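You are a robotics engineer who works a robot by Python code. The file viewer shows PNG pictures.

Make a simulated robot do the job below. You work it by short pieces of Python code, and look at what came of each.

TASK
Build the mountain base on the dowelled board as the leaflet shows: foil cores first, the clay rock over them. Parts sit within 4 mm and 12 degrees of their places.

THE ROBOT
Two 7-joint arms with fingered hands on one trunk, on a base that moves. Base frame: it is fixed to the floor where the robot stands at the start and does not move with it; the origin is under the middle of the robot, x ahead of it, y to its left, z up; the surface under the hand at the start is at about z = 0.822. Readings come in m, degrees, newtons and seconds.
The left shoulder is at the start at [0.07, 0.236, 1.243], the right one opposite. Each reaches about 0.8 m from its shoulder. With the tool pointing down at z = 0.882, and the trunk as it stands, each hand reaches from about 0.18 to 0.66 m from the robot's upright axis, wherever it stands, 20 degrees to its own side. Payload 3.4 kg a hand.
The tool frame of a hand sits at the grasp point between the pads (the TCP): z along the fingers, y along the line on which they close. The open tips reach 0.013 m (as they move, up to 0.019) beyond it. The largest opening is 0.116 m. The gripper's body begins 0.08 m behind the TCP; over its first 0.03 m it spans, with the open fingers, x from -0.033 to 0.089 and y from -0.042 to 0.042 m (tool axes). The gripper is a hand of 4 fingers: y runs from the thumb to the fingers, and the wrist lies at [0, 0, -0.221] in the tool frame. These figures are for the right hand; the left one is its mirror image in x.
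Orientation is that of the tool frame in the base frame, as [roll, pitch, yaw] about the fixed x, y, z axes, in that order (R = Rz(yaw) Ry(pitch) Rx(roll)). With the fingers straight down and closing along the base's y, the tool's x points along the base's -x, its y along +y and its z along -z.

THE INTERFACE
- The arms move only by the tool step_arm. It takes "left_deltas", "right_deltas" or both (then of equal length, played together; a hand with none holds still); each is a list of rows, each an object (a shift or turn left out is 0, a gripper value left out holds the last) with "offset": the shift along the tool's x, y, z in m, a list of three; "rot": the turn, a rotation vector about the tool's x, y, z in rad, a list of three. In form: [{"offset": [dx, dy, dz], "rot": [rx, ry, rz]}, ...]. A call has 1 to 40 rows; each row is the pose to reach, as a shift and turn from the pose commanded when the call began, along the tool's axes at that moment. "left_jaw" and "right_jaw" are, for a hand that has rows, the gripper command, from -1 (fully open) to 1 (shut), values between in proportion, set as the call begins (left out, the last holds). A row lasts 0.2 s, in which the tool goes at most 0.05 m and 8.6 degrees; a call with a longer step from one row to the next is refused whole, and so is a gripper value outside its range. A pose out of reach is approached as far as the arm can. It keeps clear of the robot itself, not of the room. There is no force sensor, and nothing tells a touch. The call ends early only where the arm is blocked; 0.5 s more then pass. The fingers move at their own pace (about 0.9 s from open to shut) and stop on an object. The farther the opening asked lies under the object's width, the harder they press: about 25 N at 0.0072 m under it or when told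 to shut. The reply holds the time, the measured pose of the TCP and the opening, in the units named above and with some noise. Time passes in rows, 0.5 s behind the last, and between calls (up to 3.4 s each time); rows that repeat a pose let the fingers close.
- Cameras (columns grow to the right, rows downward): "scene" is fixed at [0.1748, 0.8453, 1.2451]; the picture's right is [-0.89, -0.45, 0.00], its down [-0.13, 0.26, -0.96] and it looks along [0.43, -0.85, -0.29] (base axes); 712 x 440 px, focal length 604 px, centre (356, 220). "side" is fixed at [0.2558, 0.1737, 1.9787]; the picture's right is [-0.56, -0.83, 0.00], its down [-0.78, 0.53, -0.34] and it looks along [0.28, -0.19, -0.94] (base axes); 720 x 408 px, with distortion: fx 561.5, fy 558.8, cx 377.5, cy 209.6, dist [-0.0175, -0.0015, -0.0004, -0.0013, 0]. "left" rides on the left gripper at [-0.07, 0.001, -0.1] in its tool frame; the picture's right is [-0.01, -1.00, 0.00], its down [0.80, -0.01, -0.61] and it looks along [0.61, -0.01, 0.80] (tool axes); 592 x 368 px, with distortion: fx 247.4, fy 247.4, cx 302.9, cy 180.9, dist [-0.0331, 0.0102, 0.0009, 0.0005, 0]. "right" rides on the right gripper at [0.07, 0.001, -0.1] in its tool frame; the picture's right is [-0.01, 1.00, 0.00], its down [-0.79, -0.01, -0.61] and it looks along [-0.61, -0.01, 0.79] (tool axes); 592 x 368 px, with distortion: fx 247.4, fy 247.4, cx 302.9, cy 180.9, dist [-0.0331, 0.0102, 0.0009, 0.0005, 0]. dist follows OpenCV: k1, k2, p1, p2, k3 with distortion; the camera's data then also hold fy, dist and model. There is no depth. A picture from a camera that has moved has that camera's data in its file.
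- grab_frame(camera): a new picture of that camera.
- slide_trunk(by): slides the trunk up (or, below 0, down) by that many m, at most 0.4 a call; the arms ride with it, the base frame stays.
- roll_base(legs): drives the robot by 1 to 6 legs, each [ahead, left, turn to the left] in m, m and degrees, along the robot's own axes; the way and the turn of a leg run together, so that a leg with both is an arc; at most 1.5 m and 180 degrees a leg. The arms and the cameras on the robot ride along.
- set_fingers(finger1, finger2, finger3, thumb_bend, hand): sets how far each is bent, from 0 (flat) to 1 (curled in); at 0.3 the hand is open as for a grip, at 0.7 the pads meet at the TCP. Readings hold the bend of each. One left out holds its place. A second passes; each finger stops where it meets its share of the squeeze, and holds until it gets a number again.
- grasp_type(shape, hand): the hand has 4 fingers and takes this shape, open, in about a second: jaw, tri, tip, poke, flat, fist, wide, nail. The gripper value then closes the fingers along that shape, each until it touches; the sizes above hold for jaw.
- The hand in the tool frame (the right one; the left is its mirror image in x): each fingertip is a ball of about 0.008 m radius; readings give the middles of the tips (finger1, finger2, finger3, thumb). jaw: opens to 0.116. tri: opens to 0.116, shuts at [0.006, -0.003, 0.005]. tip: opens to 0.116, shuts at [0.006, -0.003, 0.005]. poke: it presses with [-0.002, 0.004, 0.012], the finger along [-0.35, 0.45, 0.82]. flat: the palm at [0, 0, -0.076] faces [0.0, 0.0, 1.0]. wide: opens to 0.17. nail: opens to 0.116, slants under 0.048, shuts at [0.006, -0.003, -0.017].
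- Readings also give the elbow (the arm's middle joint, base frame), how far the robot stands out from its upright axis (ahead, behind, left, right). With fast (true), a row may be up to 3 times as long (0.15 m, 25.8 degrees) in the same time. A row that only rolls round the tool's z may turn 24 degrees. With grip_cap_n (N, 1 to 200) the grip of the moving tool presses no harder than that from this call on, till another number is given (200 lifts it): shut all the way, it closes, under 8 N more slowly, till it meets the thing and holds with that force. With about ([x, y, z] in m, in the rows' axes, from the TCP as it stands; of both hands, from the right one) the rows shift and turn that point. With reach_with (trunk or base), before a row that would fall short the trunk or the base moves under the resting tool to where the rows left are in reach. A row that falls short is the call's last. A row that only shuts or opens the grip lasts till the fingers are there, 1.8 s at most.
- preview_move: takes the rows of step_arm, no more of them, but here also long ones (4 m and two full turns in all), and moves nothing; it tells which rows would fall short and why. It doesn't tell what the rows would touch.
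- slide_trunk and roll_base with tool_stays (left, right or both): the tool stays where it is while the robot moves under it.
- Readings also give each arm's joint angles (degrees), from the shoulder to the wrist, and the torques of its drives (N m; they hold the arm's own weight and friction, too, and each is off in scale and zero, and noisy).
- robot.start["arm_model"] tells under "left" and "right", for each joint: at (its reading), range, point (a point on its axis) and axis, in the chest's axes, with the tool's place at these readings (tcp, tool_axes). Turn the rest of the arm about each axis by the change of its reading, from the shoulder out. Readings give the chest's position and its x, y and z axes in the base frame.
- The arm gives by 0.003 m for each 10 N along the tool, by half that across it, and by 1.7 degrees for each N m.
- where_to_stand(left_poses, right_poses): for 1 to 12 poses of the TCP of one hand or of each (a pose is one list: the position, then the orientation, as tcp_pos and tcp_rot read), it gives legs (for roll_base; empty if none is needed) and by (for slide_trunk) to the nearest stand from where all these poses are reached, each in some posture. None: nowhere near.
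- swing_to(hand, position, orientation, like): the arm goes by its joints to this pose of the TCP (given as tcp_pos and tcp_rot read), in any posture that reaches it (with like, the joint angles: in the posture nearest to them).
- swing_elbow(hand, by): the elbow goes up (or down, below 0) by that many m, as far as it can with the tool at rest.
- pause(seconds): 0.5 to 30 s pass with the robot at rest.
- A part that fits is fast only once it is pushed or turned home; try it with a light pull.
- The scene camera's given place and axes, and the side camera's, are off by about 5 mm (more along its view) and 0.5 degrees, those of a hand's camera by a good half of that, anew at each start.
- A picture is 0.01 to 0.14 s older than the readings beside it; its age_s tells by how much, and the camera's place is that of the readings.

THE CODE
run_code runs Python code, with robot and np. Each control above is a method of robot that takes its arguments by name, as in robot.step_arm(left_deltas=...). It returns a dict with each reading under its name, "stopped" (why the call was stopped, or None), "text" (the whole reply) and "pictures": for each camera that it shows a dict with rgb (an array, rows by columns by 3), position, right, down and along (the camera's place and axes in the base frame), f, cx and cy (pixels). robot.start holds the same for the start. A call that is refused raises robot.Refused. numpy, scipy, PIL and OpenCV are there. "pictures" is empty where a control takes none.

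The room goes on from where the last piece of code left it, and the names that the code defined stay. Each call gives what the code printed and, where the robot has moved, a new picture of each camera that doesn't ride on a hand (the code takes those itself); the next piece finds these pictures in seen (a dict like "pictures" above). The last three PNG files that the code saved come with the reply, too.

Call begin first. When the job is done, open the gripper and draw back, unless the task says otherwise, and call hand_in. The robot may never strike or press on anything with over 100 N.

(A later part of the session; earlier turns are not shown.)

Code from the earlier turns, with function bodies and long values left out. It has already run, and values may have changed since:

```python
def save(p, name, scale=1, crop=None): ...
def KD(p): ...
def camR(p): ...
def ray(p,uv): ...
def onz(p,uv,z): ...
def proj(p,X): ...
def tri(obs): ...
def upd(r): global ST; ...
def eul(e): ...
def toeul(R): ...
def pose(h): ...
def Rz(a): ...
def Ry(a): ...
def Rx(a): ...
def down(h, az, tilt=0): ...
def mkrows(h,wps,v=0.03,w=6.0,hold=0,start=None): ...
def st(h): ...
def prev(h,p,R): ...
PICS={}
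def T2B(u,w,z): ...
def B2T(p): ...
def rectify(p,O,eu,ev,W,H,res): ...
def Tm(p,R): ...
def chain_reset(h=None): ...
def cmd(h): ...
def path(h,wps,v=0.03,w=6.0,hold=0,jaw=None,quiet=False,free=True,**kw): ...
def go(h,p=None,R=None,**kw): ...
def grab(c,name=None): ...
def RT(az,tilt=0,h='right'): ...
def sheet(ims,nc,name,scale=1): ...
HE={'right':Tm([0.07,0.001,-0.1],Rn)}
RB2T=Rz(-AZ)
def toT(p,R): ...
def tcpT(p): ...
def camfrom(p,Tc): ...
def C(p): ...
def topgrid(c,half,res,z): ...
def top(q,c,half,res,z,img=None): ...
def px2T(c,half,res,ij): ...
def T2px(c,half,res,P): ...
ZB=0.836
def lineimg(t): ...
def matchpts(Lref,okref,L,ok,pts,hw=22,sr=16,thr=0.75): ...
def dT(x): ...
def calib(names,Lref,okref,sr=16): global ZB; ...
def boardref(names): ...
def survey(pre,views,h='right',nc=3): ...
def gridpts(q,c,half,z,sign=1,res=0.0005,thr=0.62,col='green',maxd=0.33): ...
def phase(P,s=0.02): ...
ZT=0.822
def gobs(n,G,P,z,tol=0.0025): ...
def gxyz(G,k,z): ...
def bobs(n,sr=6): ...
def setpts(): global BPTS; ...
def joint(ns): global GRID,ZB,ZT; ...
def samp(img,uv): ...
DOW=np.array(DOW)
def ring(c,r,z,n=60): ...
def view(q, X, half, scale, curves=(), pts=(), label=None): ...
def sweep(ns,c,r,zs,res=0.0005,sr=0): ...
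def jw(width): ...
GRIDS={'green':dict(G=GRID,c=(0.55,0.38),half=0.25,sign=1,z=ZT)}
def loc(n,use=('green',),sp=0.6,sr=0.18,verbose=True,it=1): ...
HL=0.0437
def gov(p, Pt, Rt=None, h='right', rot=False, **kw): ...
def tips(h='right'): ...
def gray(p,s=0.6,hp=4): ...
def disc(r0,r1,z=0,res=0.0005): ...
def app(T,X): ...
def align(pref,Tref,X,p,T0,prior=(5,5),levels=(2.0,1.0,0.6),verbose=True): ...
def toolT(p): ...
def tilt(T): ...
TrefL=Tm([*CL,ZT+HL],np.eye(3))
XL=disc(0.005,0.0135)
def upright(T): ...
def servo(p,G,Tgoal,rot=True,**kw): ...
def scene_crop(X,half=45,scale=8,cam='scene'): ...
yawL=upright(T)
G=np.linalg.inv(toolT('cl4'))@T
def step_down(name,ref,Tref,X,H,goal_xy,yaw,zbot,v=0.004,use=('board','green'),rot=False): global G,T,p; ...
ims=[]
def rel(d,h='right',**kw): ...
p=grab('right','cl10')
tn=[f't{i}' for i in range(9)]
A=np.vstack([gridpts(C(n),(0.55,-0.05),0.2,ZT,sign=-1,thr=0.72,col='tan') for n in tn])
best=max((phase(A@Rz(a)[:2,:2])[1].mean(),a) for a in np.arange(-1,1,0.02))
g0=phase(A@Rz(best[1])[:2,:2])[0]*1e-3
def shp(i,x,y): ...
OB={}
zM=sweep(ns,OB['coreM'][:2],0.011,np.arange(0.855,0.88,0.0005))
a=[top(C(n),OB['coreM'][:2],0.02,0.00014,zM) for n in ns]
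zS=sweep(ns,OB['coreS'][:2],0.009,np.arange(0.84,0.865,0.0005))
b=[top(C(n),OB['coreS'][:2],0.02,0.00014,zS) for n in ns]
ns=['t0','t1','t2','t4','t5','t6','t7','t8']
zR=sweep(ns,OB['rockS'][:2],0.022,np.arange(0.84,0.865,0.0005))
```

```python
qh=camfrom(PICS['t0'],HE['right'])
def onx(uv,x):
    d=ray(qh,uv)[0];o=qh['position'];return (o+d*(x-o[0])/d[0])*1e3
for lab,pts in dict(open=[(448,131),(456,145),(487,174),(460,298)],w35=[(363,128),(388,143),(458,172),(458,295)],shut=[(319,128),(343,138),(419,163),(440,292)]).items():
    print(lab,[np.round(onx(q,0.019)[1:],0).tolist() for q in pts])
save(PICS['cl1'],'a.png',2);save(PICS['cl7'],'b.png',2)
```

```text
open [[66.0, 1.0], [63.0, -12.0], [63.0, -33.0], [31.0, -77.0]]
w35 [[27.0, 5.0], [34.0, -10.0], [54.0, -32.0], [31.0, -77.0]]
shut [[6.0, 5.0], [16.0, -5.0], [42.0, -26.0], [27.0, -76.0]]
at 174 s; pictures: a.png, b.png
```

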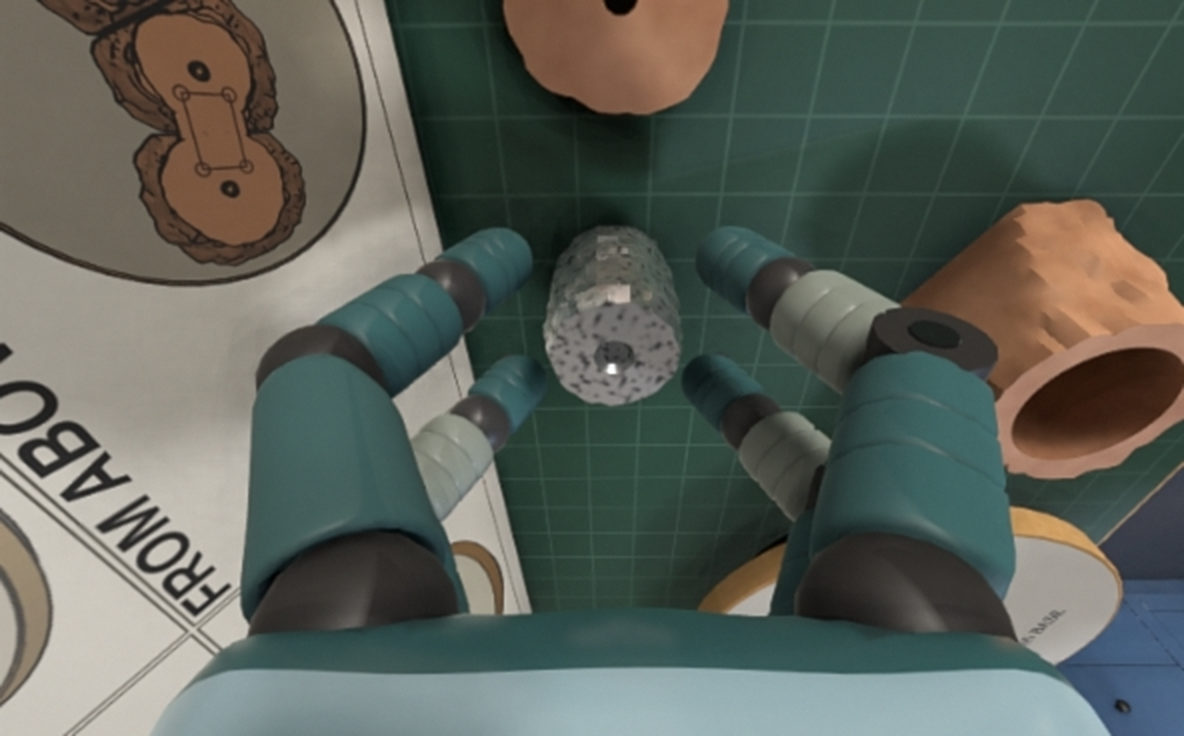

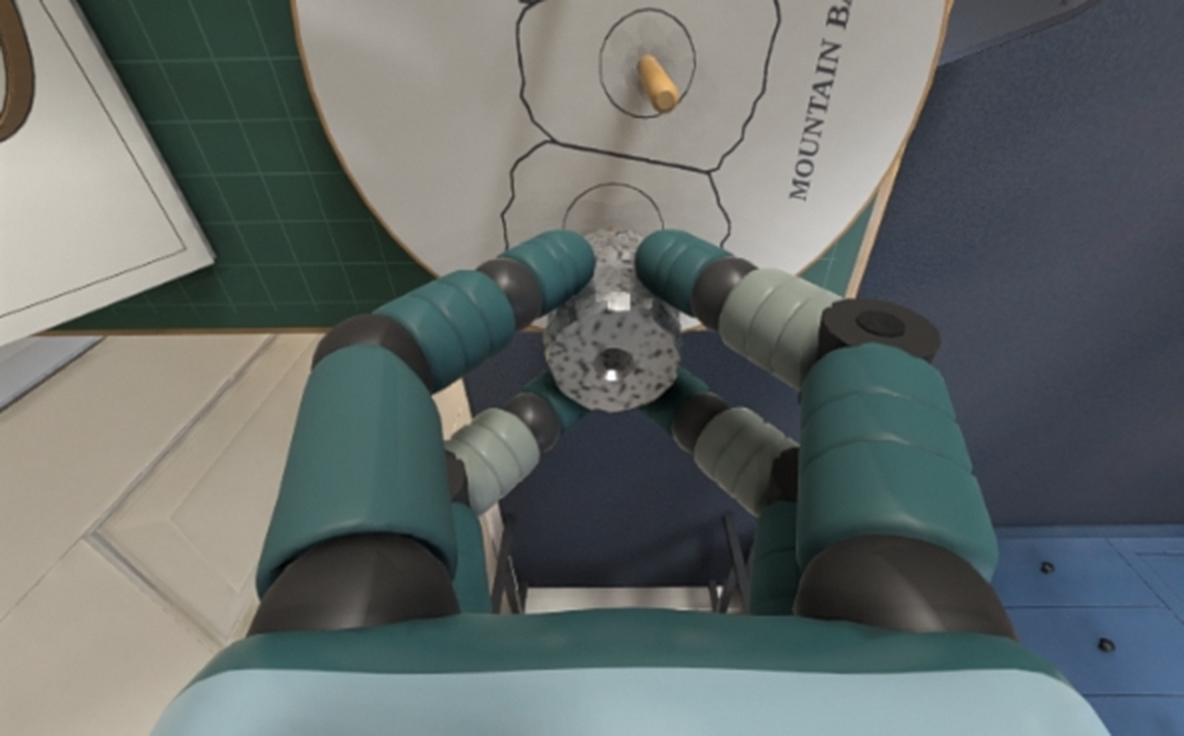

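```python
def bend2y(b): return 0.066-(b-0.3)/0.4*0.058
def y2bend(y): return 0.3+(0.066-y)/0.058*0.4
def finger_pts(yt):
    ys=[0.006,0.025,0.066]
    J=np.array([[[6,4],[16,-5],[42,-26],[29,-77]],[[25,5],[34,-10],[54,-32],[31,-77]],[[66,5],[64,-12],[63,-36],[31,-77]]])*1e-3
    Q=np.array([[np.interp(yt,ys,J[:,j,k]) for k in range(2)] for j in range(4)])
    Rr=[0.008,0.0095,0.013,0.014];out=[]
    for j in range(3):
        for s in np.linspace(0,1,6): out.append([*(Q[j]*(1-s)+Q[j+1]*s),Rr[j]*(1-s)+Rr[j+1]*s])
    return np.array(out)
def hand_spheres(ys):
    out=[]
    for (x,sg),yt in zip([(0.019,1),(-0.019,1),(-0.019,-1),(0.019,-1)],ys):
        F=finger_pts(yt);out.append(np.c_[np.full(len(F),x),sg*F[:,0],F[:,1],F[:,2]])
    body=[[x,y,-0.10,0.022] for x in(-0.02,0,0.02) for y in(-0.022,0,0.022)]+[[x,0,-0.105,0.025] for x in(0.05,0.075)]
    return np.vstack(out+[np.array(body)])
def clear(Tt,ys,obs,up=0.06):
    S=hand_spheres(ys);res={}
    for k,(u,w,r,zt) in obs.items():
        P=app(Tt,S[:,:3]);dr=np.hypot(P[:,0]-u,P[:,1]-w)-r;dz=P[:,2]-zt
        d=np.where((dr>0)&(dz>0),np.hypot(dr,dz),np.maximum(dr,dz))-S[:,3]
        res[k]=round(d.min()*1e3)
    P=app(Tt,S[:,:3]);res['leaflet']=round((((0.683-P[:,0])*0.87+(P[:,2]-ZT)*0.49)-S[:,3]).min()*1e3)
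    return res
def Rtab(az,tilt=0): return RB2T@RT(az,tilt)
OBS=dict(barrel=(0.5534,0.0146,0.018,ZT+0.072),orange=(0.5529,-0.039,0.010,ZT+0.05),grey=(0.5906,0.1006,0.011,ZT+0.052),rockS=(0.5041,0.096,0.034,ZT+0.028),peak=(0.615,0.0162,0.019,ZT+0.03),coreS=(0.6212,-0.05,0.011,ZT+0.026))
CM=np.array([0.4861,0.0162]);HM=0.0437
def pinchT(xy,zt,az,x=0.019):
    R=Rtab(az);return Tm(np.array([*xy,zt])-R@np.array([x,0,0.005]),R)
for az in(150,165,180,195):
    print(az,clear(pinchT(CM,ZT+0.031,az),[0.031,0.066,0.066,0.031],OBS))
BOB=dict(coreL=(*DOW[0],0.0175,ZB+0.044),dL=(*DOW[0],0.003,ZB+0.056),dS=(*DOW[2],0.003,ZB+0.038))
for az in(75,90,105): print(az,clear(pinchT(DOW[1],ZB+0.031,az),[0.031,0.066,0.066,0.031],BOB))
def goT(Tt,dz=0,**kw): return go('right',T2B(*(Tt[:3,3]+[0,0,dz])),RB2T.T@Tt[:3,:3],**kw)
def fingers(a,b,c,d):
    kw={k:float(v) for k,v in zip(['finger1','finger2','finger3','thumb_bend'],[a,b,c,d]) if v is not None}
    upd(robot.set_fingers(hand='right',**kw));tips()
Tg=pinchT(CM,ZT+0.031,180)
goT(Tg,0.12,w=8)
fingers(0.54,0.3,0.3,0.54)
goT(Tg,0.035,v=0.015,hold=1)
p=grab('right','cm0');loc(p,('tan',))
save(view(C(p),[*CM,ZT+HM],130,4,[ring(CM,0.0045,ZT+HM),ring(CM,0.011,ZT+HM)]),'a.png')
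```

```text
150 {'barrel': 31, 'orange': 69, 'grey': 63, 'rockS': -5, 'peak': 87, 'coreS': 117, 'leaflet': 165}
165 {'barrel': 41, 'orange': 59, 'grey': 73, 'rockS': -3, 'peak': 97, 'coreS': 118, 'leaflet': 168}
180 {'barrel': 44, 'orange': 46, 'grey': 86, 'rockS': 9, 'peak': 98, 'coreS': 118, 'leaflet': 167}
195 {'barrel': 40, 'orange': 33, 'grey': 92, 'rockS': 13, 'peak': 97, 'coreS': 105, 'leaflet': 168}
75 {'coreL': 34, 'dL': 43, 'dS': 29, 'leaflet': 122}
90 {'coreL': 29, 'dL': 38, 'dS': 37, 'leaflet': 129}
105 {'coreL': 15, 'dL': 27, 'dS': 44, 'leaflet': 139}
right T [0.4684 0.0171 0.9796] meas-cmd mm [1.2 0.8 0.7] deg [0.3 0.2 0. ] w 0.1161 q [71.1, 119.8, -85.5, 131.4, -90.7, 74.7, -58.6] t 176.3
0.0867 [0.37, 0.29, 0.29, 0.35] [[19.0, 55.1, 8.1], [-18.9, 66.2, 5.2], [-19.2, -65.9, 4.8], [18.8, -47.1, 8.4]]
right T [0.4666 0.0166 0.8937] meas-cmd mm [-0.5  0.4 -0.1] deg [-0.3  0.1  0.1] w 0.0614 q [63.2, 112.7, -94.7, 127.0, -100.4, 60.5, -54.0] t 179.8
loc [64] res 0.07 tcp [0.4668 0.0175 0.8937] dev mm [-0.26  1.24 -0.16] deg [-0.12  0.14  0.03]
at 180 s; pictures: scene, side, a.png
```

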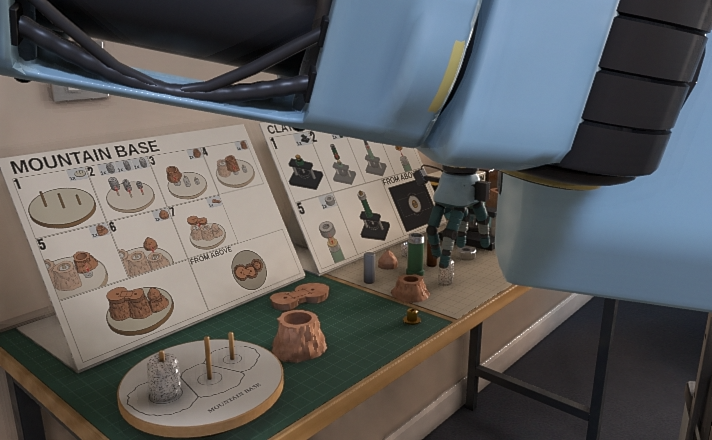

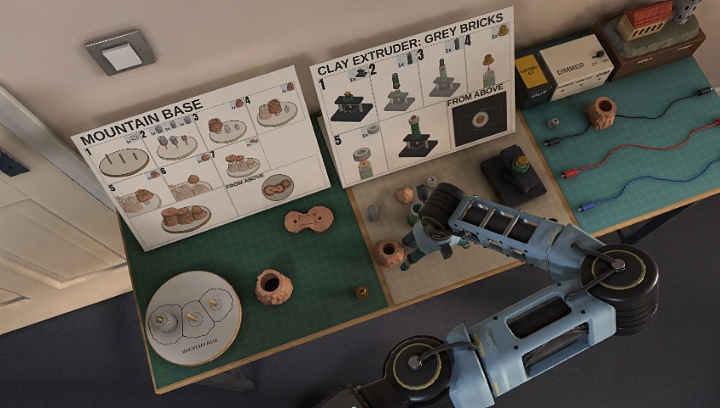

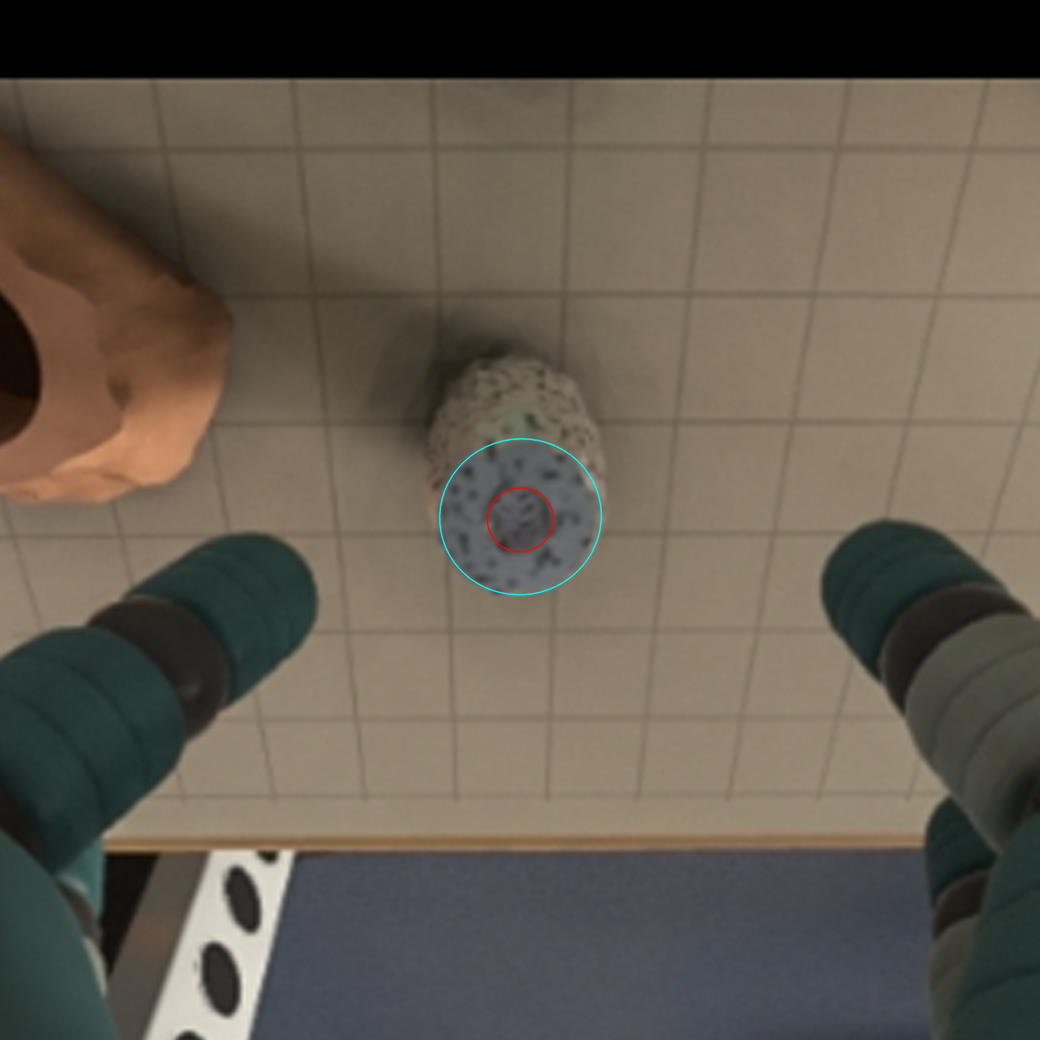

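```python
tips()
for i in range(2):
    upd(robot.pause(seconds=1));tips()
fingers(0.54,0.42,0.42,0.54)
for i in range(3):
    upd(robot.pause(seconds=1));tips()
p=grab('right','cm0');loc(p,('tan',));save(p,'a.png',2)
```

```text
0.0614 [0.44, 0.29, 0.29, 0.55] [[18.8, 44.9, 8.7], [-18.9, 66.2, 5.2], [-18.2, -66.7, 4.2], [19.4, -31.2, 4.9]]
0.0599 [0.45, 0.29, 0.29, 0.55] [[19.0, 43.1, 8.0], [-18.9, 66.2, 5.2], [-18.2, -66.7, 4.2], [19.4, -31.2, 4.9]]
0.0599 [0.45, 0.29, 0.29, 0.55] [[19.0, 43.1, 8.0], [-18.9, 66.2, 5.2], [-18.9, -65.7, 4.6], [19.4, -31.2, 4.9]]
0.0578 [0.47, 0.28, 0.29, 0.55] [[18.8, 41.4, 7.8], [-19.2, 68.3, 2.8], [-19.1, -67.1, 3.5], [19.4, -31.2, 4.9]]
0.0548 [0.49, 0.32, 0.33, 0.55] [[18.3, 37.3, 6.9], [-19.1, 64.1, 4.3], [-18.9, -61.7, 5.5], [19.4, -31.2, 4.9]]
0.0493 [0.53, 0.35, 0.37, 0.55] [[19.2, 33.4, 5.1], [-18.7, 58.6, 4.9], [-19.4, -56.1, 5.4], [19.4, -31.2, 4.9]]
0.0477 [0.54, 0.39, 0.4, 0.55] [[19.1, 30.9, 4.5], [-19.9, 53.2, 4.2], [-19.0, -51.1, 5.1], [19.4, -31.2, 4.9]]
loc [62] res 0.07 tcp [0.4669 0.0174 0.8938] dev mm [-0.13  1.2  -0.03] deg [-0.12  0.17  0.03]
at 186 s; pictures: scene, side, a.png
```

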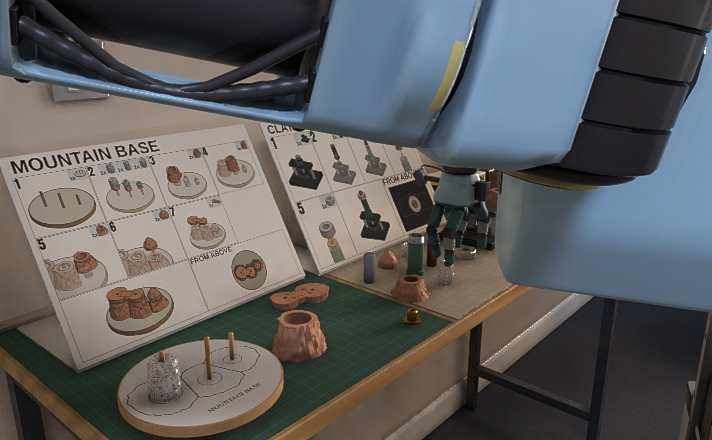

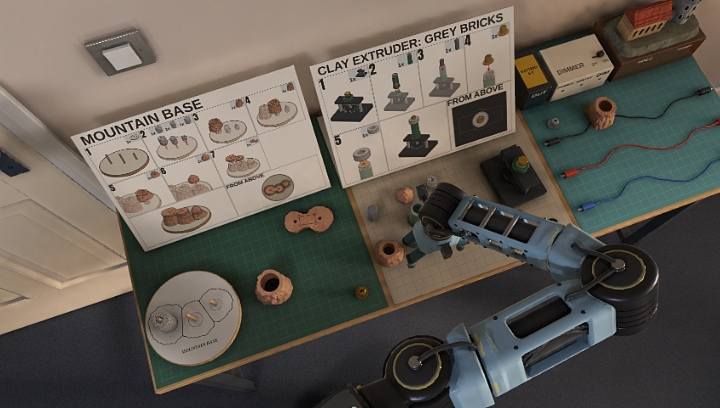

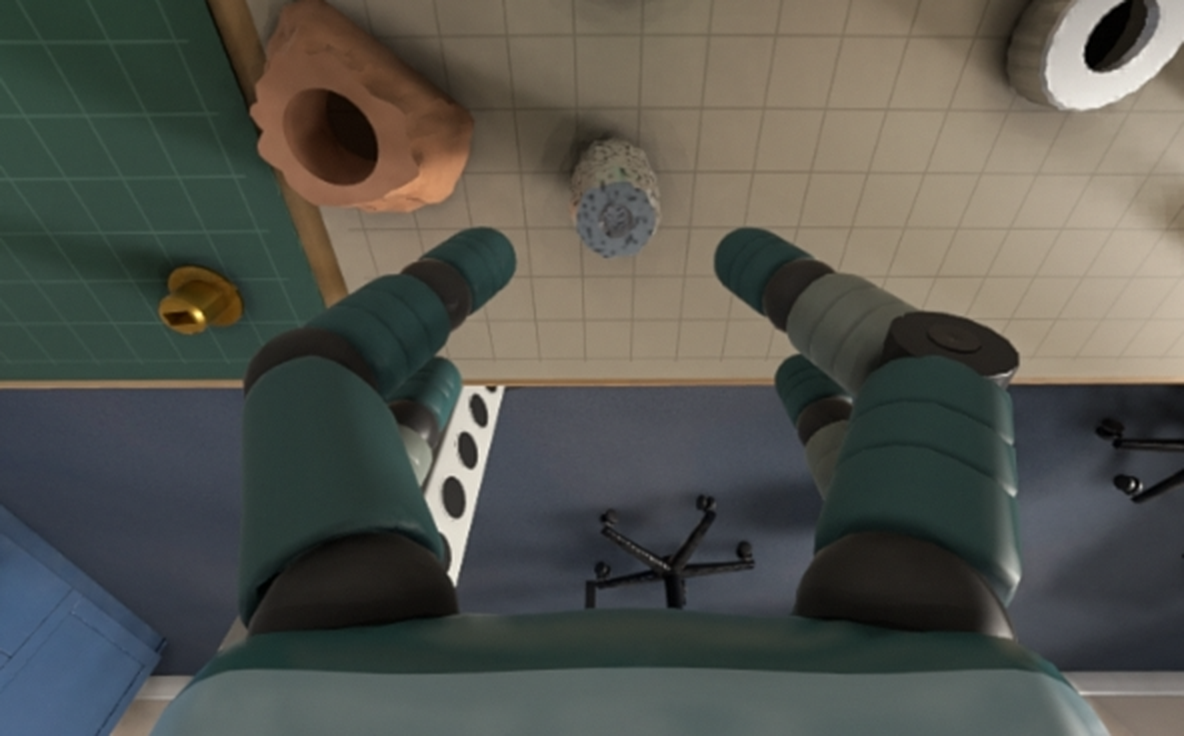

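```python
gov(p,Tg[:3,3],None,v=0.008,hold=1,grip_cap_n=12)
p=grab('right','cm1');loc(p,('tan',));tips()
if np.linalg.norm(p['Tt'][:2,3]-Tg[:2,3])>0.0005:
    gov(p,Tg[:3,3],None,v=0.008,hold=2);p=grab('right','cm1');loc(p,('tan',))
ims=[view(C(p),[*CM,ZT+HM],80,4,[ring(CM,0.0045,ZT+HM)])]
fingers(0.595,None,None,0.595);upd(robot.pause(seconds=1));tips()
p=grab('right','cm1b');loc(p,('tan',));ims.append(view(C(p),[*CM,ZT+HM],80,4,[ring(CM,0.0045,ZT+HM)]))
sheet(ims,2,'a.png')
```

```text
right T [0.4662 0.0149 0.8597] meas-cmd mm [-0.9 -0.1  0.8] deg [-0.3  0.1  0.1] w 0.0477 q [60.5, 108.4, -98.4, 123.0, -103.7, 54.8, -52.2] t 187.6
loc [45] res 0.06 tcp [0.4671 0.0151 0.8586] dev mm [-0.01  0.11 -0.31] deg [-0.12  0.16 -0.  ]
0.0477 [0.54, 0.42, 0.42, 0.55] [[19.1, 30.9, 4.5], [-19.7, 49.5, 4.0], [-19.5, -49.3, 5.8], [19.4, -31.2, 4.9]]
right T [0.4684 0.0168 0.8583] meas-cmd mm [ 1.2  0.7 -0.8] deg [-0.3  0.   0.1] w 0.0477 q [60.5, 108.2, -98.3, 123.2, -103.9, 54.9, -51.7] t 188.2
loc [46] res 0.07 tcp [0.4675 0.0171 0.8589] dev mm [ 0.3   1.02 -0.12] deg [-0.12  0.05  0.03]
0.0339 [0.59, 0.42, 0.42, 0.59] [[19.2, 24.2, 5.2], [-19.7, 49.5, 4.0], [-19.5, -49.3, 5.8], [18.4, -25.3, 5.0]]
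0.0338 [0.59, 0.42, 0.42, 0.59] [[19.2, 24.2, 5.2], [-19.7, 49.5, 4.0], [-19.5, -49.3, 5.8], [18.4, -25.3, 5.0]]
loc [47] res 0.07 tcp [0.4674 0.0171 0.8589] dev mm [ 0.26  0.99 -0.11] deg [-0.11  0.05  0.03]
at 190 s; pictures: scene, side, a.png
```

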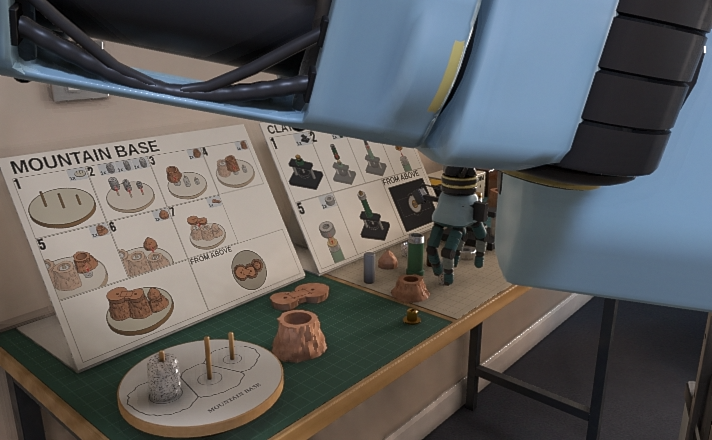

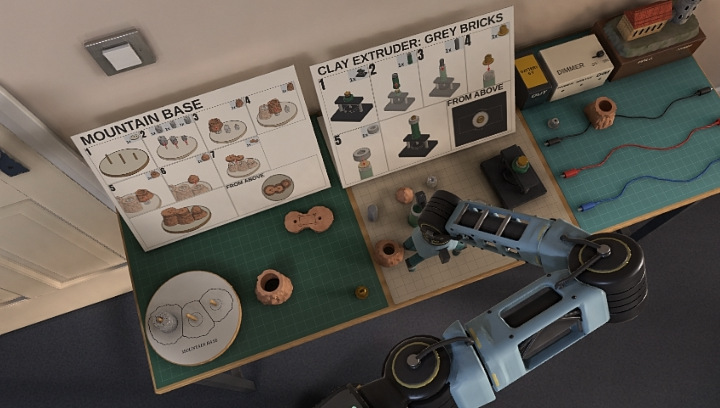

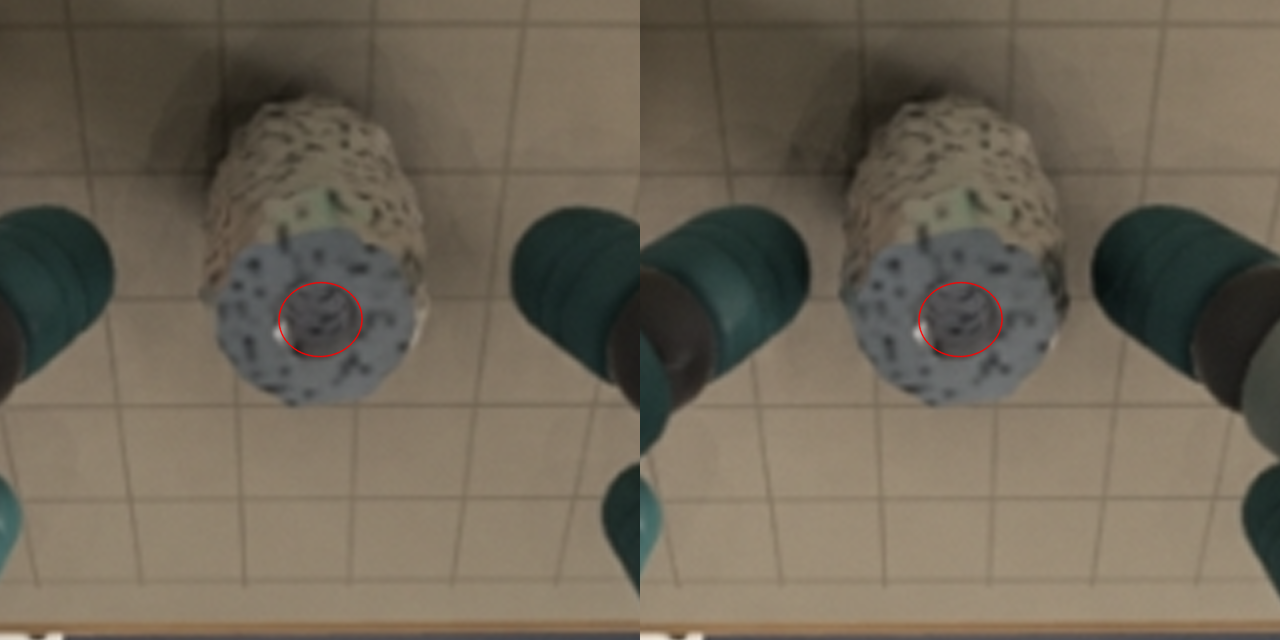

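```python
TrefM=Tm([*CM,ZT+HM],np.eye(3));XM=disc(0.0048,0.0098,res=0.0004)
fingers(0.62,None,None,0.62)
fingers(0.70,None,None,0.70);upd(robot.pause(seconds=1));tips()
p=grab('right','cm2');loc(p,('tan',))
T=align('cm1b',TrefM,XM,'cm2',TrefM);print(T[:3,3],tilt(T));G=np.linalg.inv(toolT('cm2'))@T
ims=[view(C(p),[*CM,ZT+HM],80,4,[app(T,ring((0,0),0.0045,0))])]
rel([0,0,0.015],v=0.005,hold=1);tips()
p=grab('right','cm3');loc(p,('tan',))
T=align('cm1b',TrefM,XM,'cm3',toolT('cm3')@G);print(T[:3,3],tilt(T));G=np.linalg.inv(toolT('cm3'))@T;print(G)
ims.append(view(C(p),T[:3,3],80,4,[app(T,ring((0,0),0.0045,0))]))
sheet(ims,2,'a.png')
```

```text
0.025 [0.61, 0.42, 0.42, 0.61] [[18.2, 20.3, 4.6], [-19.7, 49.5, 4.0], [-19.5, -49.3, 5.8], [18.5, -19.7, 4.1]]
0.0249 [0.6, 0.42, 0.42, 0.65] [[19.4, 21.7, 7.7], [-19.7, 49.5, 4.0], [-19.5, -49.3, 5.8], [18.8, -18.8, 6.7]]
0.0249 [0.6, 0.42, 0.42, 0.65] [[19.4, 21.7, 7.7], [-19.7, 49.5, 4.0], [-19.5, -49.3, 5.8], [18.8, -18.8, 6.7]]
loc [47] res 0.06 tcp [0.4674 0.0174 0.8598] dev mm [0.21 1.3  0.79] deg [-0.13 -0.04  0.04]
align x [-0.36 -0.85 -0.91 -0.11  0.76  0.58] rms 0.31 sd [0.15 0.02 0.28 0.47 0.47 0.17]
[0.4857 0.0153 0.8656] [0.7551 0.1168]
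right T [0.4677 0.0162 0.8742] meas-cmd mm [0.5 0.  0.1] deg [-0.2  0.   0.1] w 0.0249 q [61.1, 110.2, -96.2, 124.9, -102.3, 57.1, -52.8] t 194.3
0.0249 [0.6, 0.42, 0.42, 0.66] [[19.4, 21.7, 7.7], [-19.7, 49.5, 4.0], [-19.5, -49.3, 5.8], [18.7, -18.1, 7.1]]
loc [57] res 0.06 tcp [0.4679 0.0172 0.8742] dev mm [0.68 0.99 0.08] deg [-0.14  0.02  0.05]
align x [-0.11 -0.42 -1.03  0.77 -0.42  1.98] rms 0.33 sd [0.14 0.02 0.28 0.46 0.46 0.17]
[0.4861 0.0147 0.8789] [ 0.4295 -0.6859]
[[ 0.999  -0.0433  0.0059  0.0182]
 [-0.0434 -0.999   0.0145  0.0025]
 [ 0.0052 -0.0147 -0.9999 -0.0047]
 [ 0.      0.      0.      1.    ]]
at 194 s; pictures: scene, side, a.png
```

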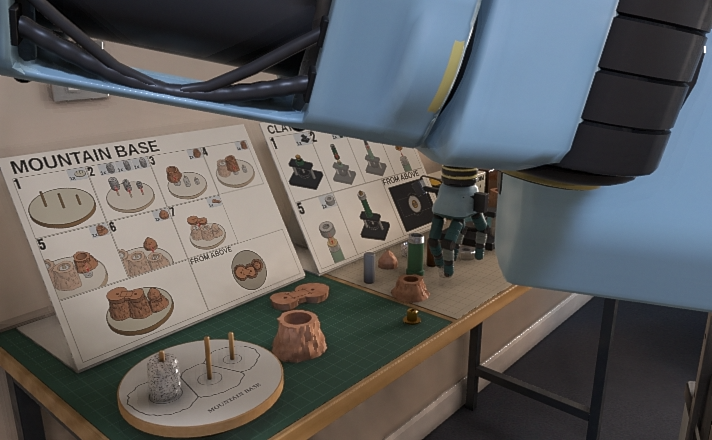

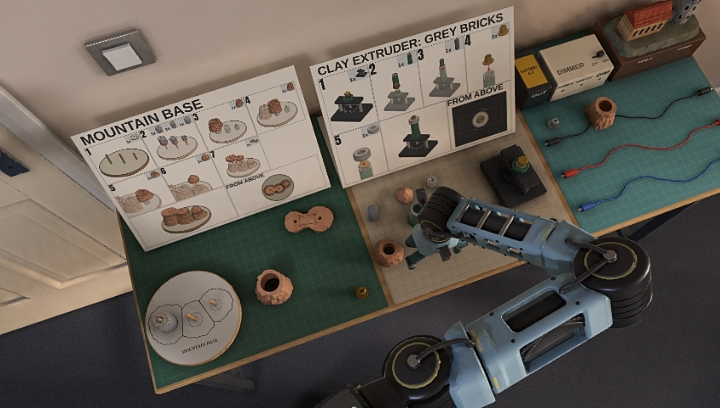

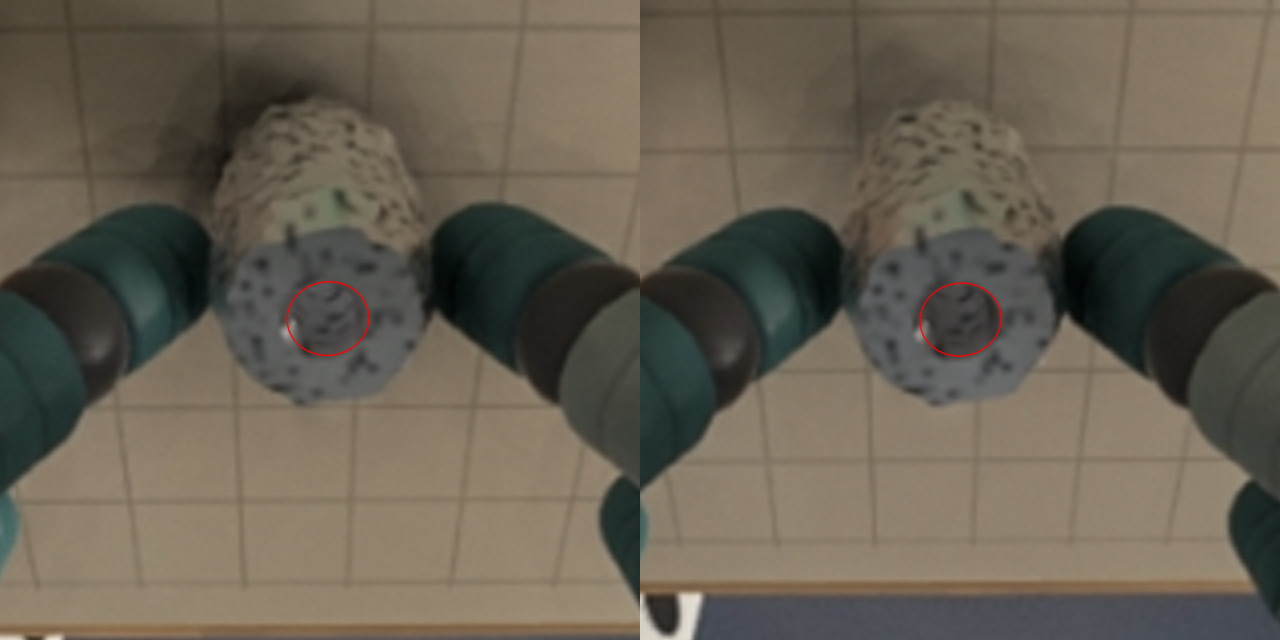

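```python
def wall(r,z0,z1,az,da=35,res=0.0006):
    a=np.radians(az)+np.arange(-np.radians(da),np.radians(da),res/r);z=np.arange(z0,z1,res)
    A,Z=np.meshgrid(a,z);return np.c_[r*np.cos(A.ravel()),r*np.sin(A.ravel()),Z.ravel()]
XM2=np.vstack([XM,wall(0.0122,-0.036,-0.014,0,res=0.0008)])
T=align('cm1b',TrefM,XM2,'cm3',toolT('cm3')@G);print(T[:3,3],tilt(T));G=np.linalg.inv(toolT('cm3'))@T
rel([0,0,0.11],v=0.015)
go('right',T2B(0.49,0.30,0.985),RT(90),v=0.025,w=6)
Tg=Tm([*DOW[1],ZB+0.056+HM+0.012],Rz(upright(T)-90))
Tt=Tg@np.linalg.inv(G)
go('right',T2B(*(Tt[:3,3]+[0,0,0.01])),RT(90),v=0.02)
go('right',T2B(*Tt[:3,3]),RT(90),v=0.01,hold=1);tips()
p=grab('right','cm4');loc(p,('board','green'))
T=align('cm1b',TrefM,XM2,'cm4',toolT('cm4')@G);G=np.linalg.inv(toolT('cm4'))@T;print(G)
print('top',T[:3,3],'tilt',tilt(T),'bottom-dowel mm',(app(T,[0,0,-HM])-[*DOW[1],ZB+0.056])*1e3)
a=view(C(p),T[:3,3],100,3.6,[app(T,ring((0,0),0.0045,0)),ring(DOW[1],0.0139,ZB)])
sheet([a,scene_crop([*DOW[1],ZB+0.06])],2,'a.png')
```

```text
align x [ 0.31  0.01  0.6  -0.34 -0.68  0.1 ] rms 0.43 sd [0.08 0.02 0.15 0.1  0.11 0.13]
[0.4864 0.0148 0.8795] [-0.2676 -0.3803]
right T [0.4675 0.0166 0.9848] meas-cmd mm [0.2 0.3 0.7] deg [-0.1 -0.1  0.1] w 0.0249 q [68.2, 120.8, -81.3, 132.2, -88.8, 75.1, -58.5] t 196.5
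right T [0.4911 0.2997 0.9858] meas-cmd mm [ 1.1 -0.3  0.8] deg [-0.1 -0.   0.3] w 0.0249 q [73.3, 60.5, -78.2, 127.8, -98.3, 92.7, 85.4] t 201.0
right T [0.4982 0.5266 0.974 ] meas-cmd mm [-0.7 -0.6  0.3] deg [-0.2 -0.   0.3] w 0.0249 q [77.0, 11.7, -81.8, 85.5, -103.3, 94.4, 91.6] t 204.1
right T [0.4995 0.5277 0.9639] meas-cmd mm [0.3 0.4 0.4] deg [-0.1 -0.   0.3] w 0.0249 q [76.1, 11.9, -82.5, 85.5, -104.1, 93.3, 91.4] t 205.7
0.0249 [0.6, 0.42, 0.42, 0.66] [[19.4, 21.7, 7.7], [-19.7, 49.5, 4.0], [-19.5, -49.3, 5.8], [18.7, -18.1, 7.1]]
loc [23, 23] res 0.07 tcp [0.4997 0.5268 0.964 ] dev mm [ 0.47 -0.44  0.45] deg [-0.06 -0.03  0.33]
align x [ 0.11  0.17 -0.07 -0.16 -0.03 -0.04] rms 0.79 sd [0.1  0.02 0.19 0.13 0.13 0.16]
[[ 0.999  -0.0442 -0.0069  0.0186]
 [-0.0441 -0.999   0.0063  0.0023]
 [-0.0071 -0.006  -1.     -0.0052]
 [ 0.      0.      0.      1.    ]]
top [0.4975 0.5082 0.9692] tilt [-0.3845  0.4463] bottom-dowel mm [ 1.0114 -0.8462 12.5031]
at 206 s; pictures: scene, side, a.png
```

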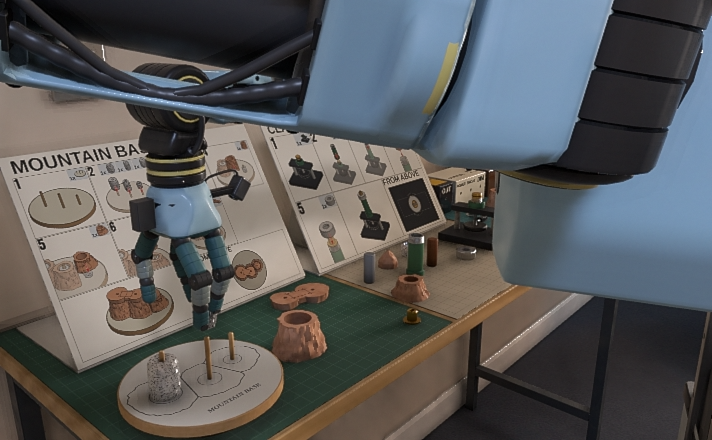

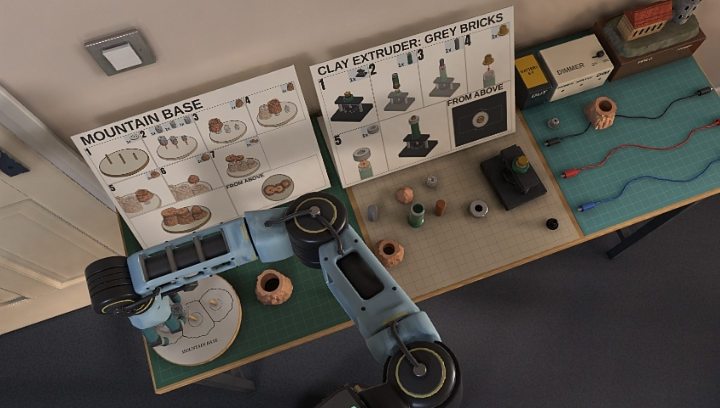

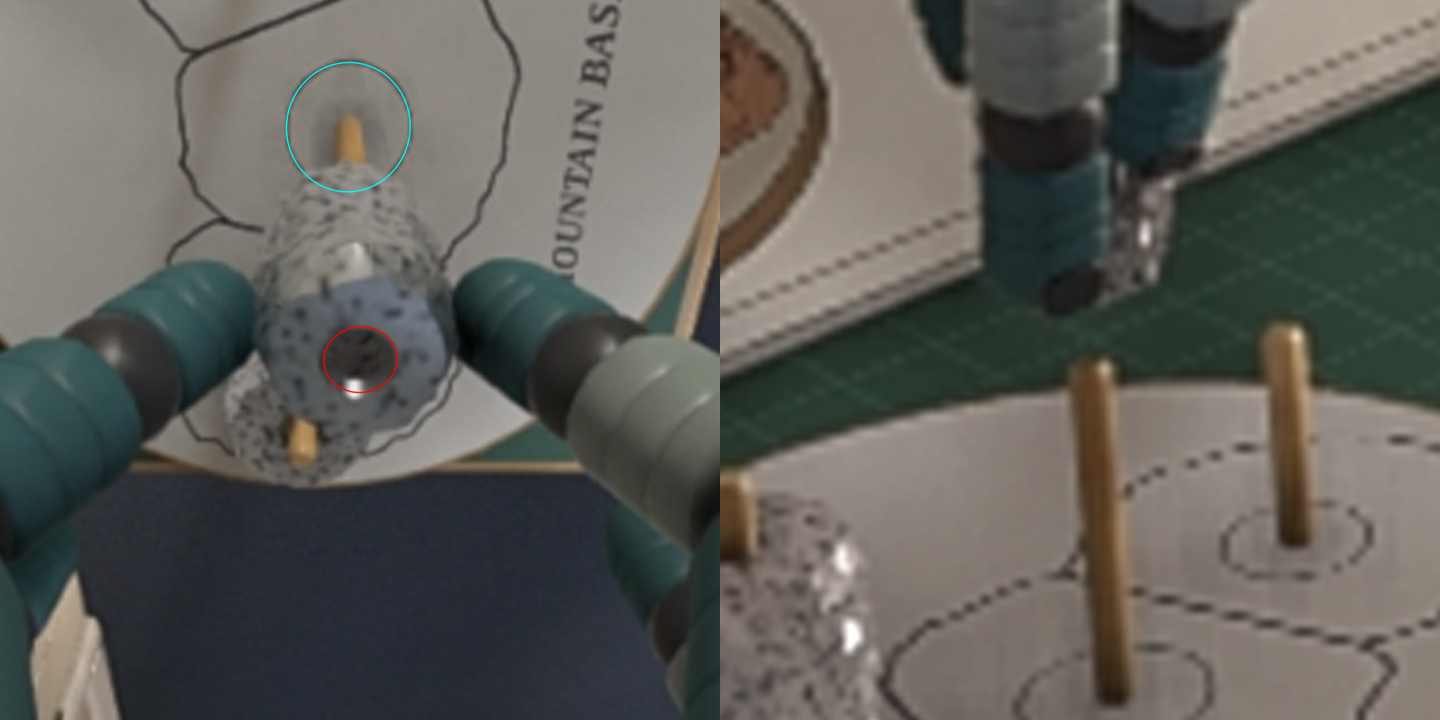

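```python
TrefM4=T.copy();yawM=upright(T)
def descend(pre,ref,Tref,X,H,xy,yaw,zs,lim=0.002,**kw):
    ims=[]
    for i,zb in enumerate(zs):
        G0=G.copy()
        ims.append(step_down(f'{pre}{i}',ref,Tref,X,H,xy,yaw,ZB+zb,**kw))
        if np.linalg.norm(G[:3,3]-G0[:3,3])>lim or np.abs(tilt(T)).max()>3: print('slip!');break
    return ims
ims=descend('cmd','cm4',TrefM4,XM2,HM,DOW[1],yawM,[0.062,0.058,0.052,0.044,0.028])
ims.append(scene_crop([*DOW[1],ZB+0.04],52,5.5))
sheet(ims,3,'a.png')
```

```text
right T [0.4991 0.5283 0.958 ] meas-cmd mm [0.6 0.3 0.9] deg [-0.2 -0.   0.3] w 0.0249 q [75.6, 11.8, -82.9, 85.2, -104.6, 92.7, 91.3] t 206.4
loc [22, 24] res 0.07 tcp [0.4995 0.527  0.9577] dev mm [ 1.06 -1.02  0.57] deg [-0.09 -0.03  0.3 ]
align x [-0.01 -0.   -0.02  0.04 -0.   -0.05] rms 0.1 sd [0.08 0.01 0.14 0.1  0.09 0.13]
  slip mm [-0.  0.  0.] tilt [-0.4  0.5] yaw -87.2 bottom mm [ 0.8 -0.7 62.2]
right T [0.4974 0.5278 0.9544] meas-cmd mm [-0.2 -0.7  1.2] deg [-0.2 -0.   0.3] w 0.0249 q [75.3, 11.7, -83.2, 85.0, -104.9, 92.3, 91.4] t 207.2
loc [22, 24] res 0.06 tcp [0.4985 0.5277 0.9537] dev mm [ 0.83 -0.86  0.55] deg [-0.09  0.01  0.26]
align x [-0.01 -0.01 -0.    0.03 -0.04 -0.01] rms 0.12 sd [0.08 0.01 0.14 0.1  0.09 0.13]
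  slip mm [-0.  0.  0.] tilt [-0.4  0.5] yaw -87.2 bottom mm [-0.2 -0.  58.2]
right T [0.4981 0.5274 0.9469] meas-cmd mm [ 0.1 -0.9 -0. ] deg [-0.2 -0.   0.3] w 0.0249 q [74.7, 11.7, -83.7, 84.8, -105.3, 91.6, 91.2] t 207.9
loc [21, 23] res 0.06 tcp [0.4988 0.5272 0.9473] dev mm [ 0.84 -1.07  0.38] deg [-0.08  0.03  0.29]
align x [-0.02 -0.   -0.04  0.01 -0.02 -0.02] rms 0.14 sd [0.08 0.01 0.14 0.1  0.1  0.13]
  slip mm [-0.  0.  0.] tilt [-0.4  0.5] yaw -87.2 bottom mm [ 0.2 -0.4 51.8]
right T [0.498  0.5287 0.9397] meas-cmd mm [0.1 0.1 0.5] deg [-0.2  0.   0.3] w 0.0249 q [74.1, 11.4, -84.2, 84.1, -105.9, 90.9, 91.0] t 208.6
code13:24: RuntimeWarning: overflow encountered in cast
  uv=proj(q,X.reshape(-1,3)).reshape(X.shape[:2]+(2,)).astype(np.float32)
loc [21, 23] res 0.07 tcp [0.4989 0.5281 0.9399] dev mm [ 0.92 -0.47  0.7 ] deg [-0.07  0.02  0.29]
align x [-0.16  0.03  0.02 -0.15 -0.75 -0.09] rms 0.2 sd [0.08 0.01 0.15 0.1  0.1  0.13]
  slip mm [-0.2 -0.  -0. ] tilt [-0.3  1.3] yaw -87.3 bottom mm [ 0.2  0.  44.4]
right T [0.5001 0.5273 0.9228] meas-cmd mm [ 2.  -0.7 -0. ] deg [-0.2 -0.   0.3] w 0.0249 q [72.8, 11.3, -85.3, 83.2, -107.1, 89.1, 90.5] t 210.0
loc [21, 23] res 0.06 tcp [0.4992 0.5275 0.9231] dev mm [ 1.06 -0.53  0.23] deg [-0.11  0.05  0.26]
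align x [ 0.11 -0.01 -0.33 -0.18  1.1   0.01] rms 0.34 sd [0.09 0.02 0.16 0.11 0.1  0.15]
  slip mm [ 0.1 -0.   0.3] tilt [-0.   0.2] yaw -87.4 bottom mm [ 0.2  0.1 27.2]
at 210 s; pictures: scene, side, a.png
```

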